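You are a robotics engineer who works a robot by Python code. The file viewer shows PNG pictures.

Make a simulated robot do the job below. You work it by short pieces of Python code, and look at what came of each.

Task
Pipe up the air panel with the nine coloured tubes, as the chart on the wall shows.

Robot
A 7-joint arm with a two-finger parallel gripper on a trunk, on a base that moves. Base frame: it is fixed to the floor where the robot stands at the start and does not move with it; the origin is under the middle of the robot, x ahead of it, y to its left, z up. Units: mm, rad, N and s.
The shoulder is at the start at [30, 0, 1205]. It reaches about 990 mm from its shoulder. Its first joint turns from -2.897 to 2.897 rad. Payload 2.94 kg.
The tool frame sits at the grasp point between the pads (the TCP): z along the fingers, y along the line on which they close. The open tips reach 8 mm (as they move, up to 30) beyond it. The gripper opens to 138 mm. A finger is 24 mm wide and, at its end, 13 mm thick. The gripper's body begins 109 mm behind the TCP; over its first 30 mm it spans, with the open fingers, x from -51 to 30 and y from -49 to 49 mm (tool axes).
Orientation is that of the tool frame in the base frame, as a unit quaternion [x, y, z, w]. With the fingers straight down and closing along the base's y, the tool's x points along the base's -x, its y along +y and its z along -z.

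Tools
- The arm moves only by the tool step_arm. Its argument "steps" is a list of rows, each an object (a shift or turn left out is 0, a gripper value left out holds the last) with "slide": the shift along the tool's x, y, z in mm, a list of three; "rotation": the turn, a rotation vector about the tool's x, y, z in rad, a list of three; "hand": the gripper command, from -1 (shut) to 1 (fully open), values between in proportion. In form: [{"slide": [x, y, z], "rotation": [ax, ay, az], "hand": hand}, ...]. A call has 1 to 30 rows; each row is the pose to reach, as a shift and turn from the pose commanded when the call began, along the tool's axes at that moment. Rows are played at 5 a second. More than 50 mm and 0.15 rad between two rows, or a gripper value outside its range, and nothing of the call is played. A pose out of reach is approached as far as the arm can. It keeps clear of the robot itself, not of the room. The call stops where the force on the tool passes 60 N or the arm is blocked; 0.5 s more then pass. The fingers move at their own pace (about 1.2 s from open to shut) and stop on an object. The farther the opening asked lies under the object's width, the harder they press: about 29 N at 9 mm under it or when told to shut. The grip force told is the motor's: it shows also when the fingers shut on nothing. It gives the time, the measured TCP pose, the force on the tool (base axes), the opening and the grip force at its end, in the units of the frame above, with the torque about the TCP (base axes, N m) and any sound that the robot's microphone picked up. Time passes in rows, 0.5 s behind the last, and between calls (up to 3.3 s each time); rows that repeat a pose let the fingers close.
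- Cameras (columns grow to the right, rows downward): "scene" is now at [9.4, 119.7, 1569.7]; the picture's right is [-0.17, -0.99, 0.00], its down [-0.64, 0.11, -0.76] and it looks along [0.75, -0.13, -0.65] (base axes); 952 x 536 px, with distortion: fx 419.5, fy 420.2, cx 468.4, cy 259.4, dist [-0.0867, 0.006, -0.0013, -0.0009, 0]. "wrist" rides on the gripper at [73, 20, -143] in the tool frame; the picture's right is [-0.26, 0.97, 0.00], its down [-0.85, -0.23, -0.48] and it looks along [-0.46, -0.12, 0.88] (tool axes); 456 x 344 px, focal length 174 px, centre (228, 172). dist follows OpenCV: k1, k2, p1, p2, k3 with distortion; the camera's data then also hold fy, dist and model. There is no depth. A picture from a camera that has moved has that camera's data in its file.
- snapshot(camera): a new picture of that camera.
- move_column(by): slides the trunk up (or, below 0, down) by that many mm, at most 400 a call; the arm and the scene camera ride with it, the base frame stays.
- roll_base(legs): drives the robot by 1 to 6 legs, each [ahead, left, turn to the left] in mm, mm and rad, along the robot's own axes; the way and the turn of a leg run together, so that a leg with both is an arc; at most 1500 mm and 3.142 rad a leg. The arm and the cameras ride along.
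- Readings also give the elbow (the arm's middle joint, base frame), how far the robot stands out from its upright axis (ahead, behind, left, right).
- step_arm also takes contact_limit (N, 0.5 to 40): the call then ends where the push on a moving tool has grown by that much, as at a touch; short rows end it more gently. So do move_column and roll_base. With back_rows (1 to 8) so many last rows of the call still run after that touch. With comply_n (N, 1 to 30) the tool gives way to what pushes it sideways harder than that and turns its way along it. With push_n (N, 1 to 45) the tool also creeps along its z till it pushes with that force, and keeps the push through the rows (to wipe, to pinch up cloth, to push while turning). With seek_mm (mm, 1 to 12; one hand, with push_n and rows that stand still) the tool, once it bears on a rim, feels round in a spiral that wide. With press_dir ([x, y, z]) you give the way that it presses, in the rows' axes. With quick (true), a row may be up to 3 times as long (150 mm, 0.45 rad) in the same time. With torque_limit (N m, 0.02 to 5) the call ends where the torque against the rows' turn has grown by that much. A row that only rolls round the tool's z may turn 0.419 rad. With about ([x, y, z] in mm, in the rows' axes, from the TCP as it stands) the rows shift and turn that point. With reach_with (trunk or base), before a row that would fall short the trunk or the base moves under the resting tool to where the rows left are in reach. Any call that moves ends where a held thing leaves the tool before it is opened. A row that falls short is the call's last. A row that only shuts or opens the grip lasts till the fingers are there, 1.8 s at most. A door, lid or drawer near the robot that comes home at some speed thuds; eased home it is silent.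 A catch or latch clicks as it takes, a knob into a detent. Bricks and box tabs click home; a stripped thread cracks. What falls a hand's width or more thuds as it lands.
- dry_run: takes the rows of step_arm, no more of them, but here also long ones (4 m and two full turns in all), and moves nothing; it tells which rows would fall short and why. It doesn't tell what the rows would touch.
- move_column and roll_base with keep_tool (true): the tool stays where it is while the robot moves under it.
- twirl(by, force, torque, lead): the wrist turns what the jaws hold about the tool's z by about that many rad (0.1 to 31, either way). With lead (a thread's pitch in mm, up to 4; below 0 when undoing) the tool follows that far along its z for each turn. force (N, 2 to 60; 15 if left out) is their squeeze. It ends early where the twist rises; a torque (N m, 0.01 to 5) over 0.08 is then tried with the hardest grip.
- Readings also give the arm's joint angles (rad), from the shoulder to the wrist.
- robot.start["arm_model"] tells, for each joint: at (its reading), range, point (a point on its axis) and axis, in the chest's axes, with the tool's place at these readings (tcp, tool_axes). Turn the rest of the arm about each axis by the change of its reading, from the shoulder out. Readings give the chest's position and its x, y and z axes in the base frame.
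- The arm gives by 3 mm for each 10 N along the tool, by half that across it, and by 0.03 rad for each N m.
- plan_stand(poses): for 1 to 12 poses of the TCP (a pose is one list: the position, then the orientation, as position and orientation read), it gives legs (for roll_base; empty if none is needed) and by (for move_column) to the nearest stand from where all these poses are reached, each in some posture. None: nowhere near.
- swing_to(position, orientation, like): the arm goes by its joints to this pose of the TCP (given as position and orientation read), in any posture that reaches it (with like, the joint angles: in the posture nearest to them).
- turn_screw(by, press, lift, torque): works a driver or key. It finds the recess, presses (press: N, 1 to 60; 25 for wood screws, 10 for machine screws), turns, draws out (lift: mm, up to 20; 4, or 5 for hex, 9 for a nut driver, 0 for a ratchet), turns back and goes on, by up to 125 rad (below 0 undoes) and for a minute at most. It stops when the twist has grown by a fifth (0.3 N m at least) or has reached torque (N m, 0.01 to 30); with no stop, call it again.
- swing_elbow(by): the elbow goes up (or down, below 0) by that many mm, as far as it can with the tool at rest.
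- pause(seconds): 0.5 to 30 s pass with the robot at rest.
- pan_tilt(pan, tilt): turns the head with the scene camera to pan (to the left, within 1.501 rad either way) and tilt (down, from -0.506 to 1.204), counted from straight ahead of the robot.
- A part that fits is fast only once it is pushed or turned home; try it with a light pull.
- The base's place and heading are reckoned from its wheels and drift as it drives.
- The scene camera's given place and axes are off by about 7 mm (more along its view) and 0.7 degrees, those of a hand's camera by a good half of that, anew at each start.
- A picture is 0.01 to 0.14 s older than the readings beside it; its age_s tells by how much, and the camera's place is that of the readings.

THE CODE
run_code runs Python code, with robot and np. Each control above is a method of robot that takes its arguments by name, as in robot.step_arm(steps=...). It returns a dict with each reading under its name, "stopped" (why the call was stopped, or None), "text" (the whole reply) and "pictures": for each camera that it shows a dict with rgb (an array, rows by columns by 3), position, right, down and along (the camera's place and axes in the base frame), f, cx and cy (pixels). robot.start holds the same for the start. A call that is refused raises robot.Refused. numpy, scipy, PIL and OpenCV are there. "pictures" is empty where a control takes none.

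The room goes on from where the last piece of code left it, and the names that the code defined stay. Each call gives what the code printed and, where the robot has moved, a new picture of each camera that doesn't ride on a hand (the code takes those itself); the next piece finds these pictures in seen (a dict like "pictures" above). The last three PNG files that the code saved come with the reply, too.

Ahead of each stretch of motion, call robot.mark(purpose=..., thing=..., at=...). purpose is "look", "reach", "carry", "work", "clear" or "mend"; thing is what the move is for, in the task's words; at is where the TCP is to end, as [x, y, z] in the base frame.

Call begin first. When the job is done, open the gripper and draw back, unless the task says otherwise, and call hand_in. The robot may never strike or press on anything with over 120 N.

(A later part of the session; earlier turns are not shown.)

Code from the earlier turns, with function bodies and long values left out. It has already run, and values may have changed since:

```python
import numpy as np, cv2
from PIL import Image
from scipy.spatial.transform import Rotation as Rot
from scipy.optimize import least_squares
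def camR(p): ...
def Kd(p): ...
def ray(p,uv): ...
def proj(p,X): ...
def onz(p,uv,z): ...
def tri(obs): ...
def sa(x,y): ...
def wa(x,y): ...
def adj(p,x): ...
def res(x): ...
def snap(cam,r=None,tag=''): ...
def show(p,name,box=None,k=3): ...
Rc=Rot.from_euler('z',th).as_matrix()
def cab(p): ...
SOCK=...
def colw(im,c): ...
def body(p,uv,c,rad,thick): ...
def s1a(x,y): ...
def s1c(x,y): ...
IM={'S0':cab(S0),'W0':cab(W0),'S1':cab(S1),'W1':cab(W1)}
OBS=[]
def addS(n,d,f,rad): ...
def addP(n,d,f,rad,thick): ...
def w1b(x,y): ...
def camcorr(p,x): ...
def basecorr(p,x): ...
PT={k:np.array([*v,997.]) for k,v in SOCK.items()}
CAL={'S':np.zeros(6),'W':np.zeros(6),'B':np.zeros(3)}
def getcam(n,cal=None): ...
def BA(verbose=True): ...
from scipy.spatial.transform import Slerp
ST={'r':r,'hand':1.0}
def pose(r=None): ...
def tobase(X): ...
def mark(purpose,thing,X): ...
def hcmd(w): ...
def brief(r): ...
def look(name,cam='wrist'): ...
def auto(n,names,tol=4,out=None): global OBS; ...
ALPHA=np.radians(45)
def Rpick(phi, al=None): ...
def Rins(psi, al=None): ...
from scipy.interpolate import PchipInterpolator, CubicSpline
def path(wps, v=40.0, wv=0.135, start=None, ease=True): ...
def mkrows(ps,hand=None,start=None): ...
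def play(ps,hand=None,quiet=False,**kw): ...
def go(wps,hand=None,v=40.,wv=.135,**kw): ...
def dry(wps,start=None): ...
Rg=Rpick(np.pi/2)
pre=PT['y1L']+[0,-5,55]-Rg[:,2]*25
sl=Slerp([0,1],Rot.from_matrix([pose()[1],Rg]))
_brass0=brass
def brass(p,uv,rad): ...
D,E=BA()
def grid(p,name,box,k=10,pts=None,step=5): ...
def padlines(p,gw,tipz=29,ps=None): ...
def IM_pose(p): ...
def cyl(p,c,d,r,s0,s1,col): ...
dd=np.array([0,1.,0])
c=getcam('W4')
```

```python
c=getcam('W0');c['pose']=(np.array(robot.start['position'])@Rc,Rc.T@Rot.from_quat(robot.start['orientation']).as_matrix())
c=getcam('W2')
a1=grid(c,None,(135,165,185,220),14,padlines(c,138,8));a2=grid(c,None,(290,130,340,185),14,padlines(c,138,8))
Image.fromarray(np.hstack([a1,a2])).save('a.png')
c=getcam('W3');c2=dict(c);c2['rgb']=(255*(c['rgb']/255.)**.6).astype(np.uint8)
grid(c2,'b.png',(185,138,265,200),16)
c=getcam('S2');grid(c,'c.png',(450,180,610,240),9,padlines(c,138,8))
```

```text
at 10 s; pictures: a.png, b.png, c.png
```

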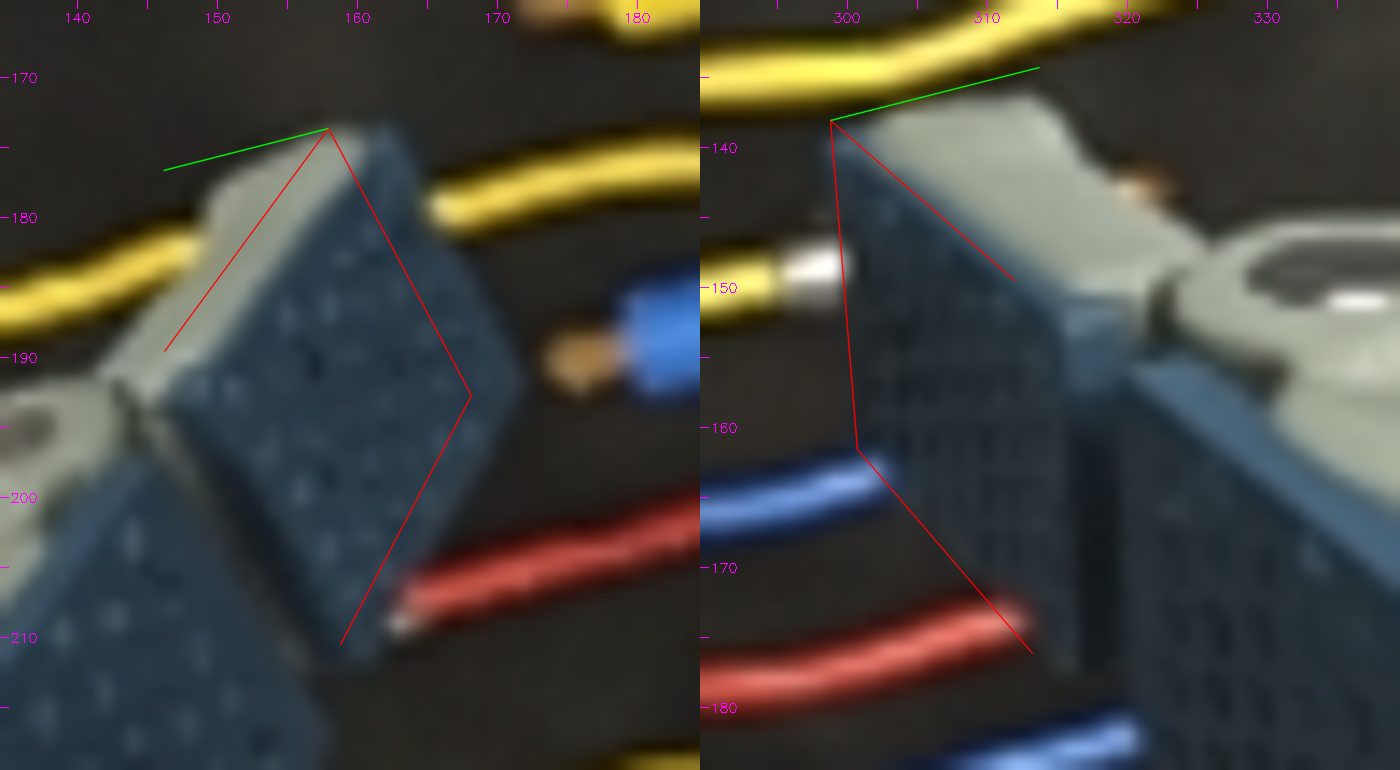

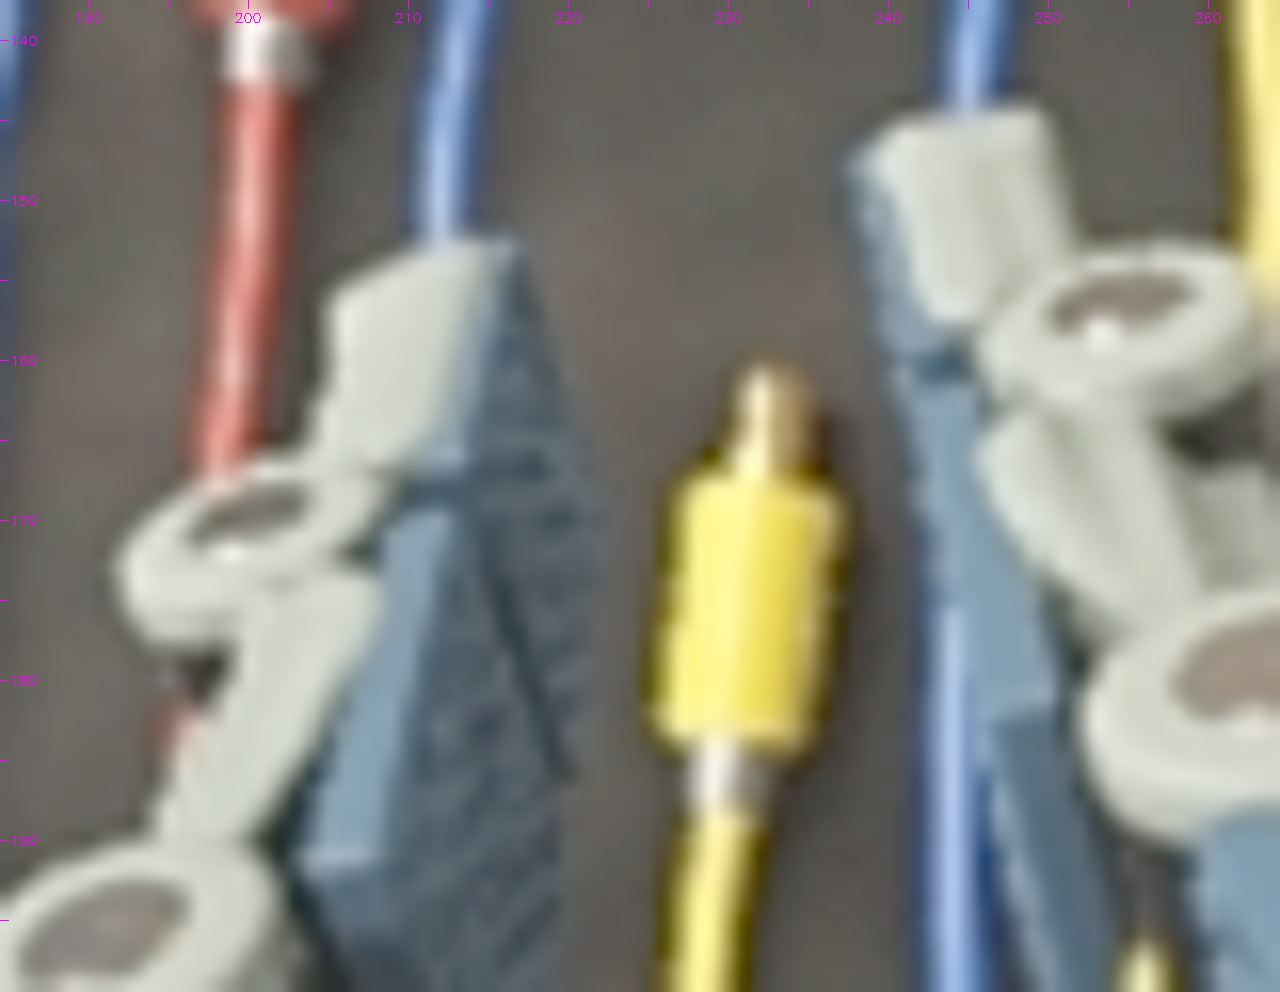

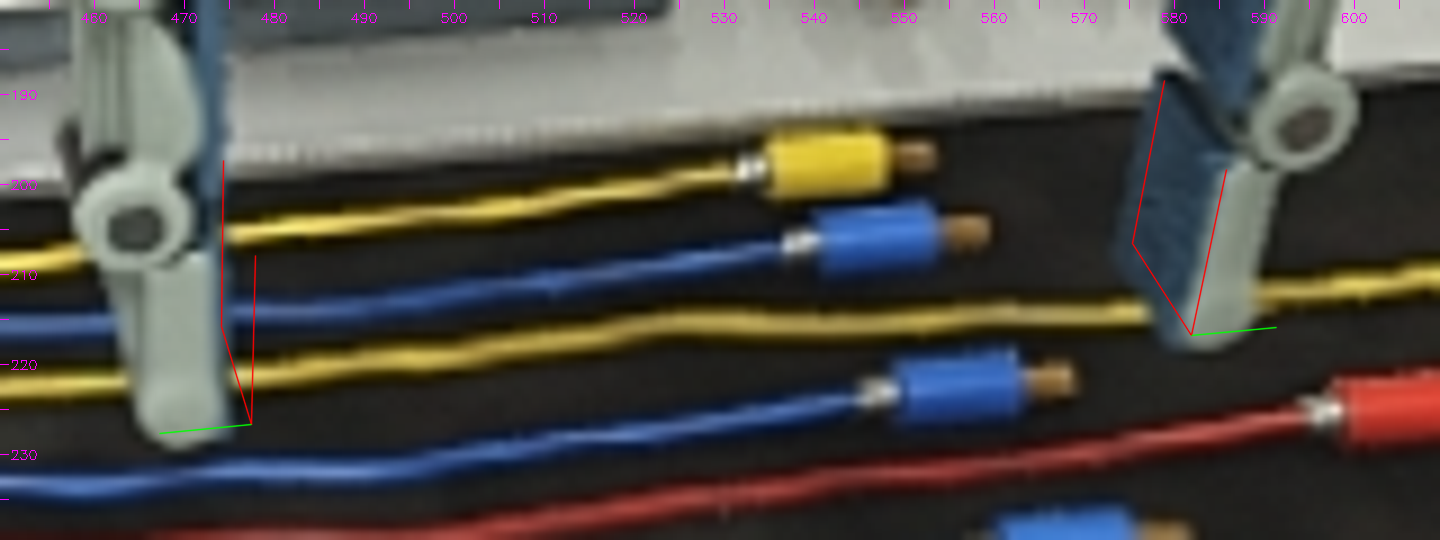

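```python
# tool-point observations: (image, group, sx, sy, uv, sigma)
TOBS=[('W2','o',1,-1,(162.5,173.7),.5),('W2','o',-1,-1,(172,191.7),.5),('W2','o',1,1,(299,139.7),.5),('W2','o',-1,1,(301,163),.8),
('W4','n',1,-1,(217,152.7),.4),('W4','n',-1,-1,(222.3,170.5),.6),('W4','n',1,1,(237.6,147.5),.4),
('W4','h1',1,-1,(199.8,169.3),.3),('W4','h1',1,1,(254.6,156.0),.3),('W4','h2',1,-1,(190.7,195.7),.3),('W4','h2',1,1,(263.6,179.2),.3),
('S2','o',1,1,(475,228),.6),('S2','o',1,-1,(579.7,218),.6),('S2','o',-1,-1,(573.7,208),.8),('S4','t',1,-1,(318.2,194),.8),('S4','t',-1,-1,(331.2,202),.8)]
TP={'o':np.array([11.,69,8]),'n':np.array([11.,11.7,29]),'h1':np.array([14.,22,0]),'h2':np.array([14.,26,-30]),'t':np.array([12.,23,29])}
TPR={'o':([11,69,8],[1,1,.7]),'n':([11,11.7,29],[1,1,1.5]),'h1':([14,22,0],[2,5,10]),'h2':([14,26,-30],[2,8,20]),'t':([12,23,29],[.7,2,1.5])}
EXTRA=[]
def BA(verbose=True):
    names=list(PT);ims=[n for n in IM if any(o[0]==n for o in OBS)];tn=list(TP)
    grp={n:([names.index(o[1]) for o in OBS if o[0]==n],np.array([o[2] for o in OBS if o[0]==n])) for n in ims}
    isP=np.array([k[0] in 'ybr' for k in names]);N=15+3*len(names);M=N+6*len(ims)
    def un(x): return {'S':x[:6],'W':x[6:12],'B':x[12:15]},x[15:N].reshape(-1,3),x[N:M].reshape(-1,6),x[M:].reshape(-1,3)
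    def f(x,det=False):
        cal,P,E,T=un(x);r=[];D={}
        for j,n in enumerate(ims):
            e=proj(camcorr(getcam(n,cal),E[j]),P[grp[n][0]])-grp[n][1];D[n]=e
            sg=np.where(isP[grp[n][0]],.5,.3)[:,None];r.append((e/sg).ravel())
        for n,g,sx,sy,uv,sg in TOBS:
            P0,R0=IM[n]['pose'];e=proj(getcam(n,cal),P0+R0@(T[tn.index(g)]*[sx,sy,1]))[0]-uv;r.append(e/sg);D[(n,g,sx,sy)]=e
        if det:return D
        for i,g in enumerate(tn): r.append((T[i]-TPR[g][0])/TPR[g][1])
        r+=[x[:3]/5,x[3:6]/.008,x[6:9]/3,x[9:12]/.005,x[12:14]/8,x[14:15]/.015,(P[isP,2]-P[isP,2].mean())/.3,(E/np.array([.4,.4,.4,.001,.001,.001])).ravel()]
        for g in (['1A','1B','2A','2B','3A','3B','4A','4B'],[k for k in SOCK if k[-1] in '+-']):
            z=P[[names.index(k) for k in g],2];r.append((z-z.mean())/.2)
        for k,ax,v,sg in EXTRA: r.append([(P[names.index(k),ax]-v)/sg])
        return np.concatenate(r)
    x0=np.r_[CAL['S'],CAL['W'],CAL['B'],np.array([PT[k] for k in names]).ravel(),np.zeros(6*len(ims)),np.array([TP[g] for g in tn]).ravel()]
    sc=np.r_[[1]*3,[.002]*3,[1]*3,[.002]*3,1,1,.002,np.ones(3*len(names)),np.tile([1,1,1,.002,.002,.002],len(ims)),np.ones(3*len(tn))]
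    o=least_squares(f,x0,x_scale=sc,loss='soft_l1',max_nfev=20)
    cal,P,E,T=un(o.x);CAL.update(cal)
    for k,X in zip(names,P):PT[k]=X
    for k,X in zip(tn,T):TP[k]=X
    D=f(o.x,True)
    sd=np.sqrt(np.diag(np.linalg.inv(o.jac.T@o.jac)))
    print('S',cal['S'][:3],cal['S'][3:]*1000,'W',cal['W'][:3],cal['W'][3:]*1000,'sdW',sd[6:9],sd[9:12]*1000,TP)
    print({n:round(float(np.sqrt((e**2).mean())),2) for n,e in D.items() if isinstance(n,str)})
    if verbose:
        for i,k in enumerate(names):
            if verbose is True or k in verbose:print(k,PT[k],sd[15+3*i:18+3*i])
    return D,E
def body(p,uv,c,rad,thick,thr=.3):
    k=6;x0,y0=int(round(uv[0])),int(round(uv[1]));n=int(rad)
    t=p['rgb'][y0-n:y0+n+1,x0-n:x0+n+1]
    w=cv2.resize(colw(t,c),None,fx=k,fy=k,interpolation=cv2.INTER_CUBIC)
    m=(w>thr*np.percentile(w,98)).astype(np.uint8)
    e=int(thick*k)|1
    m=cv2.morphologyEx(m,cv2.MORPH_OPEN,cv2.getStructuringElement(cv2.MORPH_ELLIPSE,(e,e)))
    nl,lab,st,ce=cv2.connectedComponentsWithStats(m)
    if nl<2:return None
    ce=(ce[1:]+.5)/k-.5+[x0-n,y0-n];i=np.argmin(np.linalg.norm(ce-uv,axis=1));return ce[i]
auto('W4','AIR SHOE- SHOE+ GRIP+'.split(),tol=7)
D,E=BA(['y1L','b2L','y1R','GRIP-','SHOE-','4B'])
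print({k:v for k,v in D.items() if not isinstance(k,str)});print(E[:,:3].T,E[:,3:].T*1000)
```

```text
W4 [('AIR', [-1.3, -0.3]), ('SHOE-', [-1.3, -0.5]), ('SHOE+', [-1.1, -0.6]), ('GRIP+', [-0.2, -0.0])]
S [ -3.6   2.6 -10.6] [ 0.6 -3.8 -5.7] W [-1.9 -2.  -6.7] [-0.9 -2.9 -2.2] sdW [0.5 0.5 1.1] [1.8 1.7 1.9] {'o': array([11.7, 69.2,  7.9]), 'n': array([11.1, 11.6, 28.5]), 'h1': array([11.2, 26. , -3.4]), 'h2': array([ 10.9,  26.9, -44.1]), 't': array([12.1, 23.1, 28.8])}
{'S0': 0.12, 'W0': 0.11, 'S1': 0.12, 'W1': 0.15, 'W2': 0.14, 'S2': 0.18, 'W3': 0.16, 'W4': 0.23}
SHOE- [860.5 -13.6 993.8] [0.7 0.7 1.2]
GRIP- [861.  -74.  993.8] [0.7 0.7 1.2]
4B [ 896.5 -305.6  993.1] [1.4 0.9 1.2]
y1L [755.6  41.4 966.2] [0.7 0.8 1.1]
y1R [ 757.3 -345.8  966.2] [1.2 0.8 1.1]
b2L [727.4  38.7 966.2] [0.7 0.8 1.1]
{('W2', 'o', 1, -1): array([0.3, 0.1]), ('W2', 'o', -1, -1): array([0.2, 0.1]), ('W2', 'o', 1, 1): array([ 1. , -0.1]), ('W2', 'o', -1, 1): array([ 0.7, -1.4]), ('W4', 'n', 1, -1): array([-0.4,  0.1]), ('W4', 'n', -1, -1): array([-0. , -0.3]), ('W4', 'n', 1, 1): array([-0.3, -0. ]), ('W4', 'h1', 1, -1): array([-0. ,  0.1]), ('W4', 'h1', 1, 1): array([-0.1, -0.1]), ('W4', 'h2', 1, -1): array([-0.,  0.]), ('W4', 'h2', 1, 1): array([-0., -0.]), ('S2', 'o', 1, 1): array([ 0.5, -0. ]), ('S2', 'o', 1, -1): array([-0.4,  0.1]), ('S2', 'o', -1, -1): array([-0.6,  0.3]), ('S4', 't', 1, -1): array([-0.1,  0. ]), ('S4', 't', -1, -1): array([-0.3, -0.1])}
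[[ 0.   0.  -0.   0.2 -0.   0.1 -0.1  0.1]
 [ 0.1  0.1 -0.1 -0.2  0.2 -0.  -0.2  0.3]
 [-0.1  0.   0.  -0.7  0.6 -0.   0.1  0. ]] [[ 0.2 -0.1  0.1  0.4 -0.6 -0.1  0.1 -0.2]
 [ 0.4  0.1 -0.   1.  -0.3  0.1 -0.1 -0.5]
 [-0.4  0.1 -0.1  0.2 -0.2  0.4 -0.3  0.3]]
at 10 s; pictures: none, as the robot has not moved
```

```python
print('plate',onz(getcam('W4'),(244,143),964),onz(getcam('W4'),(265,225),964))
ALPHA=np.radians(40)
def grasp_pose(c,phi,zc=None,al=None,lead=9.5):
    al=ALPHA if al is None else al
    R=Rpick(phi,al);d=np.array([np.cos(phi),np.sin(phi),0])
    c2=R@np.array([11.5,0,29.3]);c1=R@np.array([-11.5,0,29.3])
    p=np.array(c,float)+d*(lead-c2@d);p[2]=(ZMAT+0.8 if zc is None else zc)-c1[2]
    return p,R
ZMAT=959
g,Rg=grasp_pose(PT['y1L']+[0.5,0,0],np.pi/2)
print(g)
mark('reach','left plug of the rear yellow tube',g)
go([(g+[0,0,17],Rg)],hand=19.5,v=15)
look('W5');auto('W5',['y1L','y8L','b6L','AIR','SHOE-','SHOE+'],tol=5)
c=getcam('W5')
grid(c,'a.png',(180,125,290,215),12,padlines(c,19.5)+[cyl(c,PT['y1L'],dd,7,-12,12,(0,0,255)),cyl(c,PT['y1L'],dd,3,12,24,(0,255,255))])
print(pose()[0]-g,Rot.from_matrix(pose()[1]@Rg.T).as_rotvec()*1000)
```

```text
plate [778.9  75.2 964. ] [781.7 -40.4 964. ]
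[756.1  21.1 987.4]
t 10.6 p [ 756.3   21.6 1004.3] F [-0.3 -0.8  0.2] grip 19.1 0.0 j [-0.133, 0.712, -0.115, 1.21, 0.993, 1.321, 1.314] stop None ["joints allow a turn about the tool's z of: [1.745, -5.236]"]
W5 [('y1L', [0.1, -2.2]), ('y8L', [0.8, -1.6]), ('b6L', [0.9, -1.7]), ('AIR', [-0.3, -1.7]), ('SHOE-', [0.5, -1.9])]
[ 0.2  0.5 16.9] [ 3.4 -6.6 -7.9]
at 11 s; pictures: scene, a.png
```

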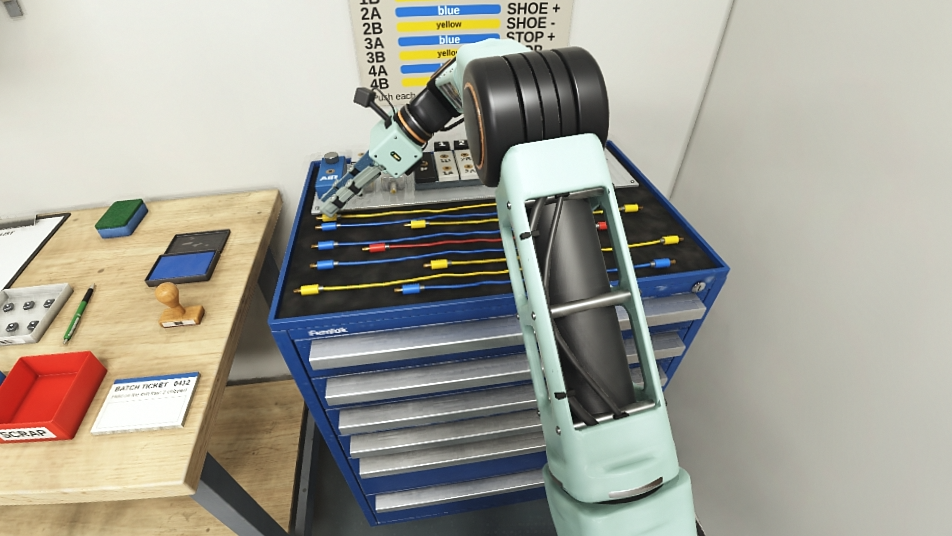

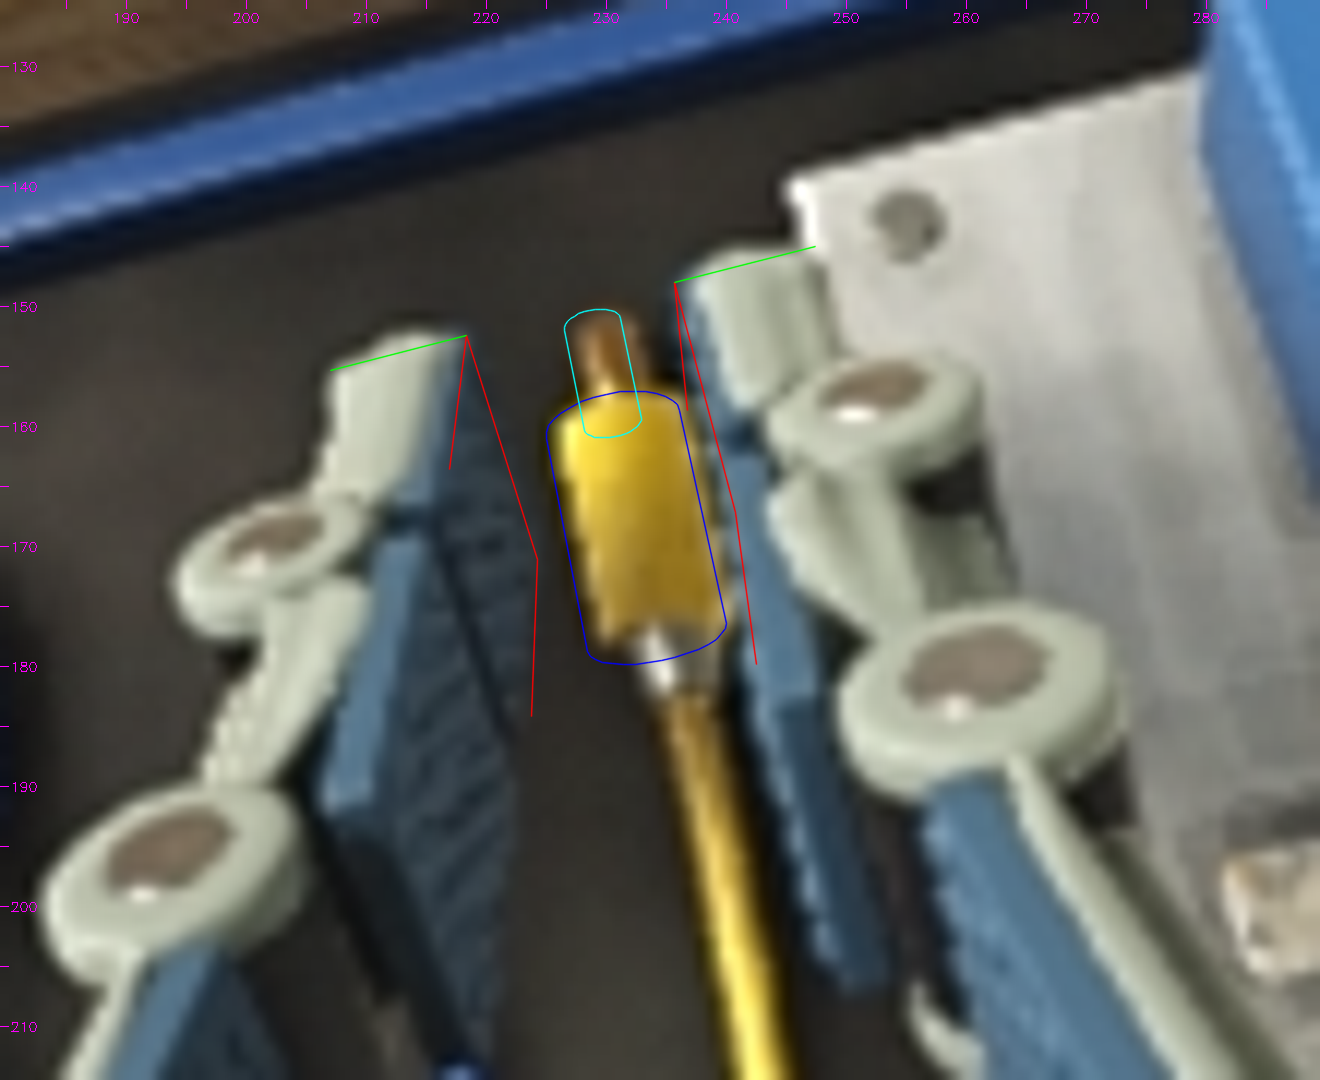

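```python
print(robot.snapshot(camera='wrist')['text'])
old=IM['W5']
look('W5');auto('W5',['y1L','y8L','b6L','AIR','SHOE-','SHOE+'],tol=5)
print(IM['W5']['position']-old['position'],Rot.from_matrix(camR(IM['W5'])@camR(old).T).as_rotvec()*1000,old['age_s'],IM['W5']['age_s'])
# camera mount in tool frame, as told
for n in ['W2','W3','W4','W5']:
    P0,R0=IM[n]['pose'];print(n,R0.T@(IM[n]['position']-P0),Rot.from_matrix(R0.T@camR(IM[n])).as_rotvec()*1000)
print(old['position'],R0.T@(old['position']-P0))
```

```text
taken
W5 [('y1L', [0.2, -2.2]), ('y8L', [0.8, -1.6]), ('b6L', [0.9, -1.6]), ('AIR', [-0.3, -1.7]), ('SHOE-', [0.4, -1.9])]
[0. 0. 0.] [0. 0. 0.] 0.027 0.027
W2 [  72.7   19.4 -143.1] [-349.1 -456.4 1795.4]
W3 [  72.4   20.8 -144.9] [-350.1 -456.1 1791.9]
W4 [  71.6   20.3 -142.7] [-347.7 -453.7 1795.2]
W5 [  73.5   19.9 -143.3] [-351.2 -453.1 1794.8]
[ 774.7  -41.6 1152.6] [  73.5   19.9 -143.3]
at 11 s; pictures: none, as the robot has not moved
```

```python
def mount():
    L=[(n,*IM[n]['pose']) for n in IM if n[0]=='W' and 'pose' in IM[n]]
    t=np.mean([R0.T@(IM[n]['position']-P0) for n,P0,R0 in L]+[[73,20,-143]]*2,axis=0)
    R=Rot.from_matrix([R0.T@camR(IM[n]) for n,P0,R0 in L]).mean().as_matrix()
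    return t,R
MT,MR=mount();print(MT)
def cpose(n):
    p=IM[n] if isinstance(n,str) else n
    R=camR(p)@MR.T;return p['position']-R@MT,R
for n in ['W2','W3','W4','W5']:
    IM[n]['rpose']=IM[n]['pose'];IM[n]['pose']=cpose(n)
def look(name,cam='wrist'):
    q=snap(cam,ST['r'],name);IM[name]=cab(q);IM[name]['rpose']=pose();IM[name]['gw']=ST['r']['grip_width']
    IM[name]['pose']=cpose(name) if cam=='wrist' else pose()
    return getcam(name)
import inspect
src=open('/dev/null').read()
ESIG=np.array([.7,.7,.7,.0015,.0015,.0015])
def BA(verbose=True):
    names=list(PT);ims=[n for n in IM if any(o[0]==n for o in OBS)];tn=list(TP)
    grp={n:([names.index(o[1]) for o in OBS if o[0]==n],np.array([o[2] for o in OBS if o[0]==n])) for n in ims}
    isP=np.array([k[0] in 'ybr' for k in names]);N=15+3*len(names);M=N+6*len(ims)
    def un(x): return {'S':x[:6],'W':x[6:12],'B':x[12:15]},x[15:N].reshape(-1,3),x[N:M].reshape(-1,6),x[M:].reshape(-1,3)
    def f(x,det=False):
        cal,P,E,T=un(x);r=[];D={}
        for j,n in enumerate(ims):
            e=proj(camcorr(getcam(n,cal),E[j]),P[grp[n][0]])-grp[n][1];D[n]=e
            sg=np.where(isP[grp[n][0]],.5,.3)[:,None];r.append((e/sg).ravel())
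        for n,g,sx,sy,uv,sg in TOBS:
            P0,R0=IM[n]['pose'];e=proj(getcam(n,cal),P0+R0@(T[tn.index(g)]*[sx,sy,1]))[0]-uv;r.append(e/(sg*(2 if n[0]=='S' else 1)));D[(n,g,sx,sy)]=e
        if det:return D
        for i,g in enumerate(tn): r.append((T[i]-TPR[g][0])/TPR[g][1])
        r+=[x[:3]/[5,5,8],x[3:6]/.008,x[6:9]/[3,3,5],x[9:12]/.005,x[12:14]/8,x[14:15]/.015,(P[isP,2]-P[isP,2].mean())/.3,(E/ESIG).ravel()]
        for g in (['1A','1B','2A','2B','3A','3B','4A','4B'],[k for k in SOCK if k[-1] in '+-']):
            z=P[[names.index(k) for k in g],2];r.append((z-z.mean())/.2)
        for k,ax,v,sg in EXTRA: r.append([(P[names.index(k),ax]-v)/sg])
        return np.concatenate(r)
    x0=np.r_[CAL['S'],CAL['W'],CAL['B'],np.array([PT[k] for k in names]).ravel(),np.zeros(6*len(ims)),np.array([TP[g] for g in tn]).ravel()]
    sc=np.r_[[1]*3,[.002]*3,[1]*3,[.002]*3,1,1,.002,np.ones(3*len(names)),np.tile([1,1,1,.002,.002,.002],len(ims)),np.ones(3*len(tn))]
    o=least_squares(f,x0,x_scale=sc,loss='soft_l1',f_scale=1.5,max_nfev=20)
    cal,P,E,T=un(o.x);CAL.update(cal)
    for k,X in zip(names,P):PT[k]=X
    for k,X in zip(tn,T):TP[k]=X
    D=f(o.x,True)
    sd=np.sqrt(np.diag(np.linalg.inv(o.jac.T@o.jac)))
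    print('S',cal['S'][:3],cal['S'][3:]*1000,'W',cal['W'][:3],cal['W'][3:]*1000,'sdW',sd[6:9],sd[9:12]*1000,TP)
    for j,n in enumerate(ims):print(' ',n,round(float(np.sqrt((D[n]**2).mean())),2),camR(IM[n])@E[j,:3],camR(IM[n])@E[j,3:]*1000)
    if verbose:
        for i,k in enumerate(names):
            if verbose is True or k in verbose:print(k,PT[k],sd[15+3*i:18+3*i])
    return D,E
D,E=BA(['y1L','b2L','y1R','GRIP-','SHOE-','4B'])
c=getcam('W5');uv=[o[2] for o in OBS if o[0]=='W5' and o[1]=='y1L'][0];print(uv)
X=onz(c,uv,PT['y1L'][2]);print(X,cpose('W5')[0])
```

```text
[  72.7   20.1 -143.3]
S [ -4.1   2.3 -11.7] [ 0.4 -2.9 -5.6] W [-2.  -1.8 -7.5] [-1.  -3.9 -1.8] sdW [0.4 0.5 1.2] [2.  1.8 2. ] {'o': array([11.8, 69.3,  7.7]), 'n': array([11.3, 11.7, 28.7]), 'h1': array([13. , 25.8, -6.6]), 'h2': array([ 12.8,  26.6, -46.8]), 't': array([12. , 22.8, 28.8])}
  S0 0.12 [-0.2  0.1 -0. ] [-1.  -0.  -0.1]
  W0 0.1 [ 0.1 -0.  -0. ] [ 0.1 -0.2 -0.1]
  S1 0.12 [0.1 0.  0.1] [-0.1 -0.2  0.2]
  W1 0.14 [-0.6  0.6  0.9] [1.2 0.1 0.3]
  W2 0.13 [ 0.5 -0.  -0.5] [-0.3 -0.6  0.4]
  S2 0.18 [ 0.  -0.1  0.1] [ 0.5  0.  -0.3]
  W3 0.16 [-0.1  0.4 -0.1] [ 0.3 -0.2  0.2]
  W4 0.19 [ 0.3 -0.1 -0.2] [ 0.4  0.9 -0.3]
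  W5 0.21 [-0.4 -1.2 -0.2] [-0.7  0.5  0.2]
SHOE- [860.7 -13.8 994.4] [0.7 0.8 1.3]
GRIP- [861.  -74.1 994.4] [0.8 0.8 1.3]
4B [ 896.5 -306.   993.7] [1.4 0.9 1.4]
y1L [755.6  41.7 966.7] [0.6 0.8 1.2]
y1R [ 757.3 -346.1  966.7] [1.3 0.9 1.3]
b2L [727.4  38.8 966.8] [0.8 0.8 1.3]
[232.5 166.4]
[756.1  43.8 966.7] [ 756.4   22.1 1004.8]
at 11 s; pictures: none, as the robot has not moved
```

```python
ZMAT=959.5
g,Rg=grasp_pose(X+[0.3,0,0],np.pi/2)
st=cpose('W5');print(g)
ps=[(g+[0,0,dz],Rg) for dz in(12,8,5,3,1,-1,-3,-5)]
r=robot.step_arm(steps=mkrows(ps,None,st),contact_limit=3);ST['r']=r;brief(r)
c=look('W6');print(cpose('W6')[0],Rot.from_matrix(cpose('W6')[1]@Rg.T).as_rotvec()*1000)
grid(c,'a.png',(180,125,290,215),12,padlines(c,19.5)+[cyl(c,X,dd,7,-12,12,(0,0,255)),cyl(c,X,dd,3,12,24,(0,255,255))])
show(c,'b.png')
```

```text
[756.4  23.4 987.9]
t 12.7 p [755.3  23.  988.4] F [0.6 0.4 1. ] grip 19.1 0.7 j [-0.133, 0.742, -0.11, 1.201, 0.986, 1.323, 1.304] stop stopped in row 8: the force on the tool changed by as much as was asked; the commanded pose now lies on the row's line, as far along as the tool got ["joints allow a turn about the tool's z of: [1.745, -5.236]", "stopped in row 8: the force on the tool changed by as much as was asked; the commanded pose now lies on the row's line, as far along as the tool got"]
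[756.7  22.3 988. ] [-2.3  6.3  6.1]
at 13 s; pictures: scene, a.png, b.png
```

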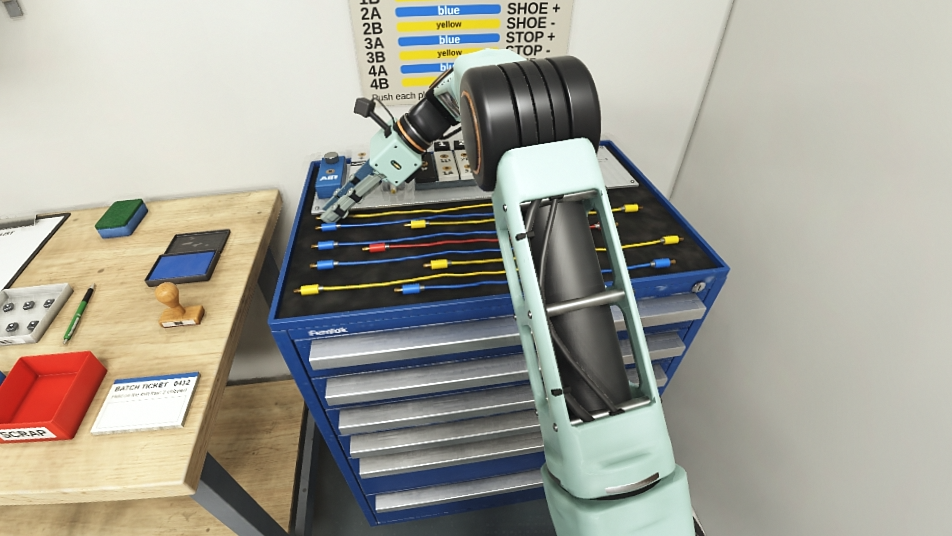

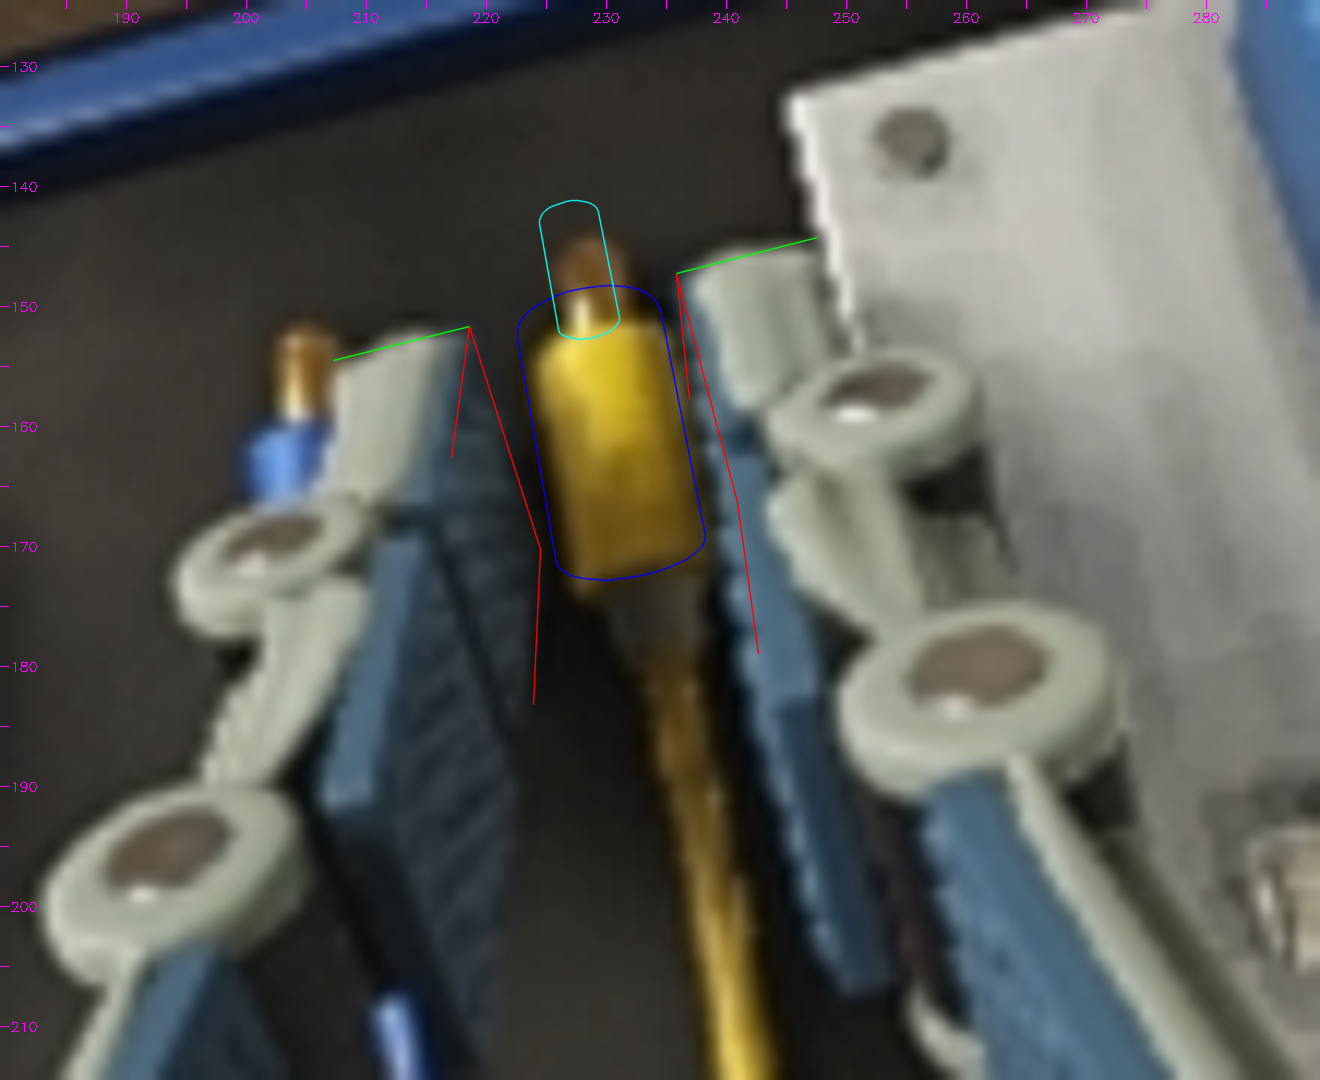

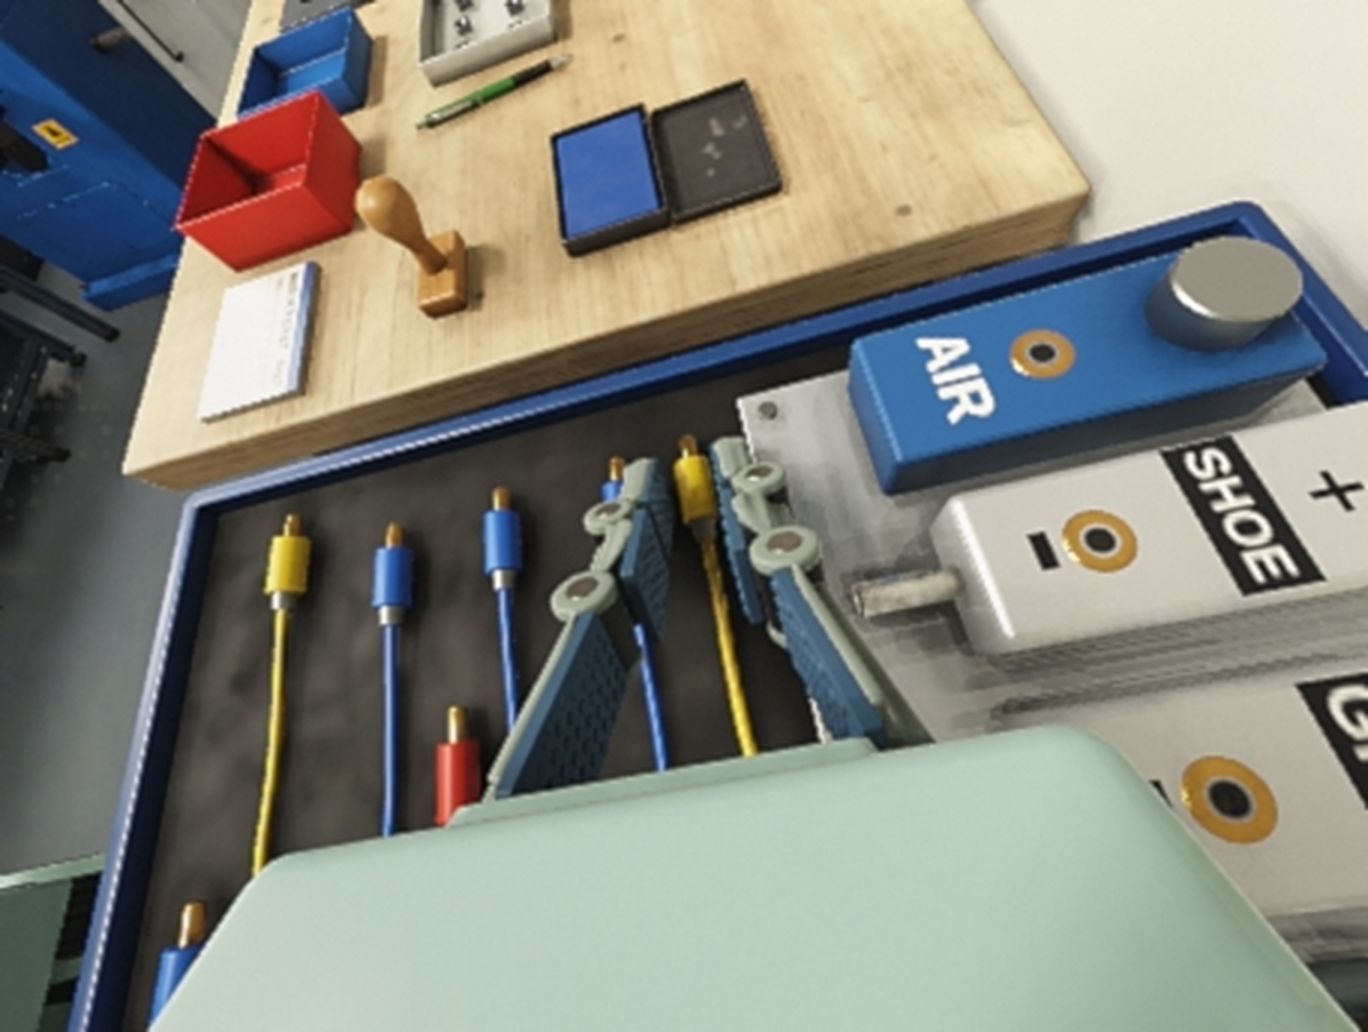

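```python
def gam(c,g=.6):
    q=dict(c);q['rgb']=(255*(c['rgb']/255.)**g).astype(np.uint8);return q
auto('W6',['y8L','b6L','b4L','AIR','SHOE-','GRIP-'],tol=5)
def locate(n,sig=ESIG):
    # correct the camera pose of one picture on the known points
    c=getcam(n);ob=[o for o in OBS if o[0]==n];P=np.array([PT[o[1]] for o in ob]);U=np.array([o[2] for o in ob])
    if not ob:return c,np.zeros(6)
    sg=np.array([.3 if o[1] in SOCK else .6 for o in ob])[:,None]
    o=least_squares(lambda x:np.r_[((proj(camcorr(c,x),P)-U)/sg).ravel(),x/sig],np.zeros(6),x_scale=[1,1,1,.002,.002,.002],loss='soft_l1',f_scale=1.5)
    q=camcorr(c,o.x);R=camR(c);dR=camR(q)@R.T
    P0,R0=c['pose'];q['pose']=(q['position']+dR@(P0-c['position']),dR@R0)
    print(' loc',n,len(ob),'shift',q['pose'][0]-P0,'rms',round(float(np.sqrt(((proj(q,P)-U)**2).mean())),2))
    return q,o.x
q,_=locate('W6')
def plugl(c,X,d,L=23.,r=7.,st=12.): return [cyl(c,X,d,r,-L/2,L/2,(255,0,0)),cyl(c,X,d,3,L/2,L/2+st,(0,255,255))]
grid(gam(q),'a.png',(80,150,180,215),13,sum([plugl(q,PT[k],dd) for k in('y8L','b6L','b4L')],[]))
grid(gam(q),'b.png',(195,135,260,190),16,plugl(q,PT['y1L'],dd))
P0,R0=q['pose'];print(R0.T@(PT['y1L']-P0),PT['y1L']-P0)
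```

```text
W6 [('y8L', [0.6, -0.2]), ('b6L', [0.7, -0.1]), ('b4L', [0.9, -0.8]), ('AIR', [0.8, -0.8]), ('SHOE-', [0.9, -0.8]), ('GRIP-', [-2.1, -3.0])]
 loc W6 6 shift [-0.8 -1.1  0.7] rms 0.71
[-3.5  0.1 29.8] [ -0.2  20.5 -22. ]
at 13 s; pictures: a.png, b.png
```

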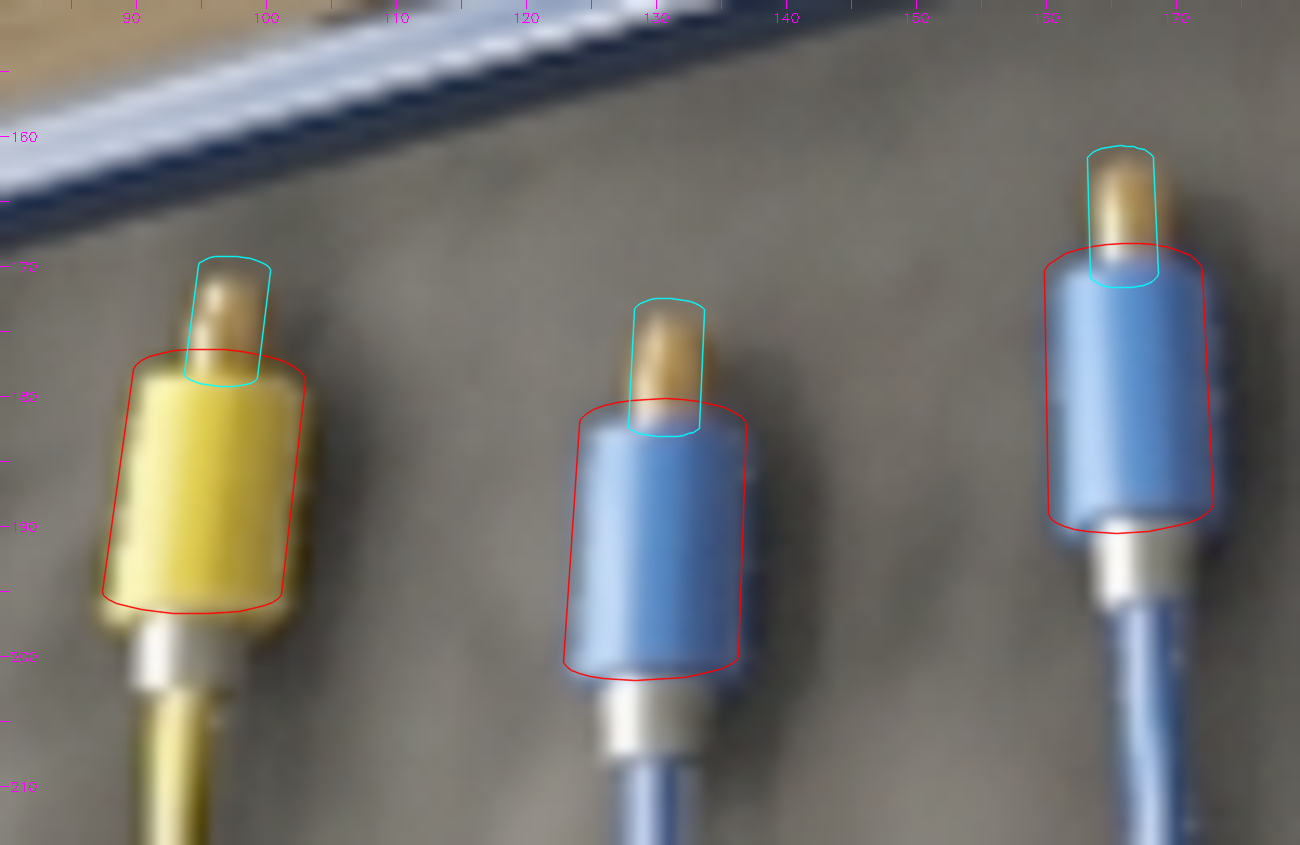

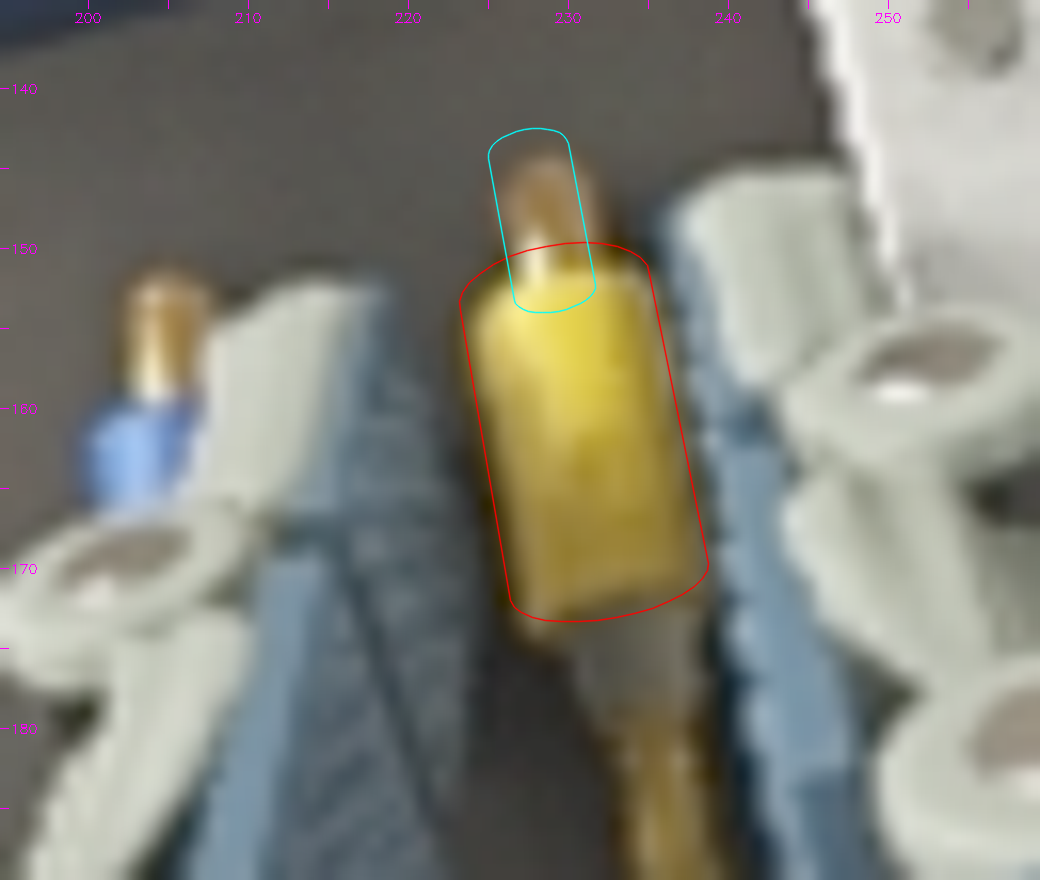

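```python
st=pose()
p1=st[0]+[0,-2,0.4]
r=robot.step_arm(steps=mkrows([(p1,st[1]),(p1,st[1]),(p1,st[1])],[19,0,0],st));ST['r']=r;brief(r)
c=look('W7')
grid(gam(c),'a.png',(195,130,260,190),16,padlines(c,r['grip_width']))
# socket finder on the rectified block top
def rect(c,X,half=14,res=.25):
    a=np.arange(-half,half+1e-6,res);G=np.stack(np.meshgrid(a,a,indexing='ij'),-1).reshape(-1,2)
    uv=proj(c,np.c_[G+X[:2],np.full(len(G),X[2])]).astype(np.float32).reshape(len(a),len(a),2)
    return cv2.remap(c['rgb'],uv[...,0],uv[...,1],cv2.INTER_CUBIC),a
q=getcam('W6');q3=getcam('W3')
Image.fromarray(np.hstack([rect(x,PT[k])[0] for x,k in((q,'AIR'),(q,'SHOE-'),(q,'GRIP-'),(q3,'P'),(q3,'1A'))])).resize((113*5*3,113*3)).save('b.png')
```

```text
t 13.6 p [755.5  20.1 987.7] F [-0.4  0.1  0.6] grip 12.8 29.1 j [-0.129, 0.74, -0.11, 1.204, 0.984, 1.325, 1.3] stop None ['mean force: [0.01, -0.18, 0.09]', "joints allow a turn about the tool's z of: [1.745, -5.236]"]
at 14 s; pictures: scene, a.png, b.png
```

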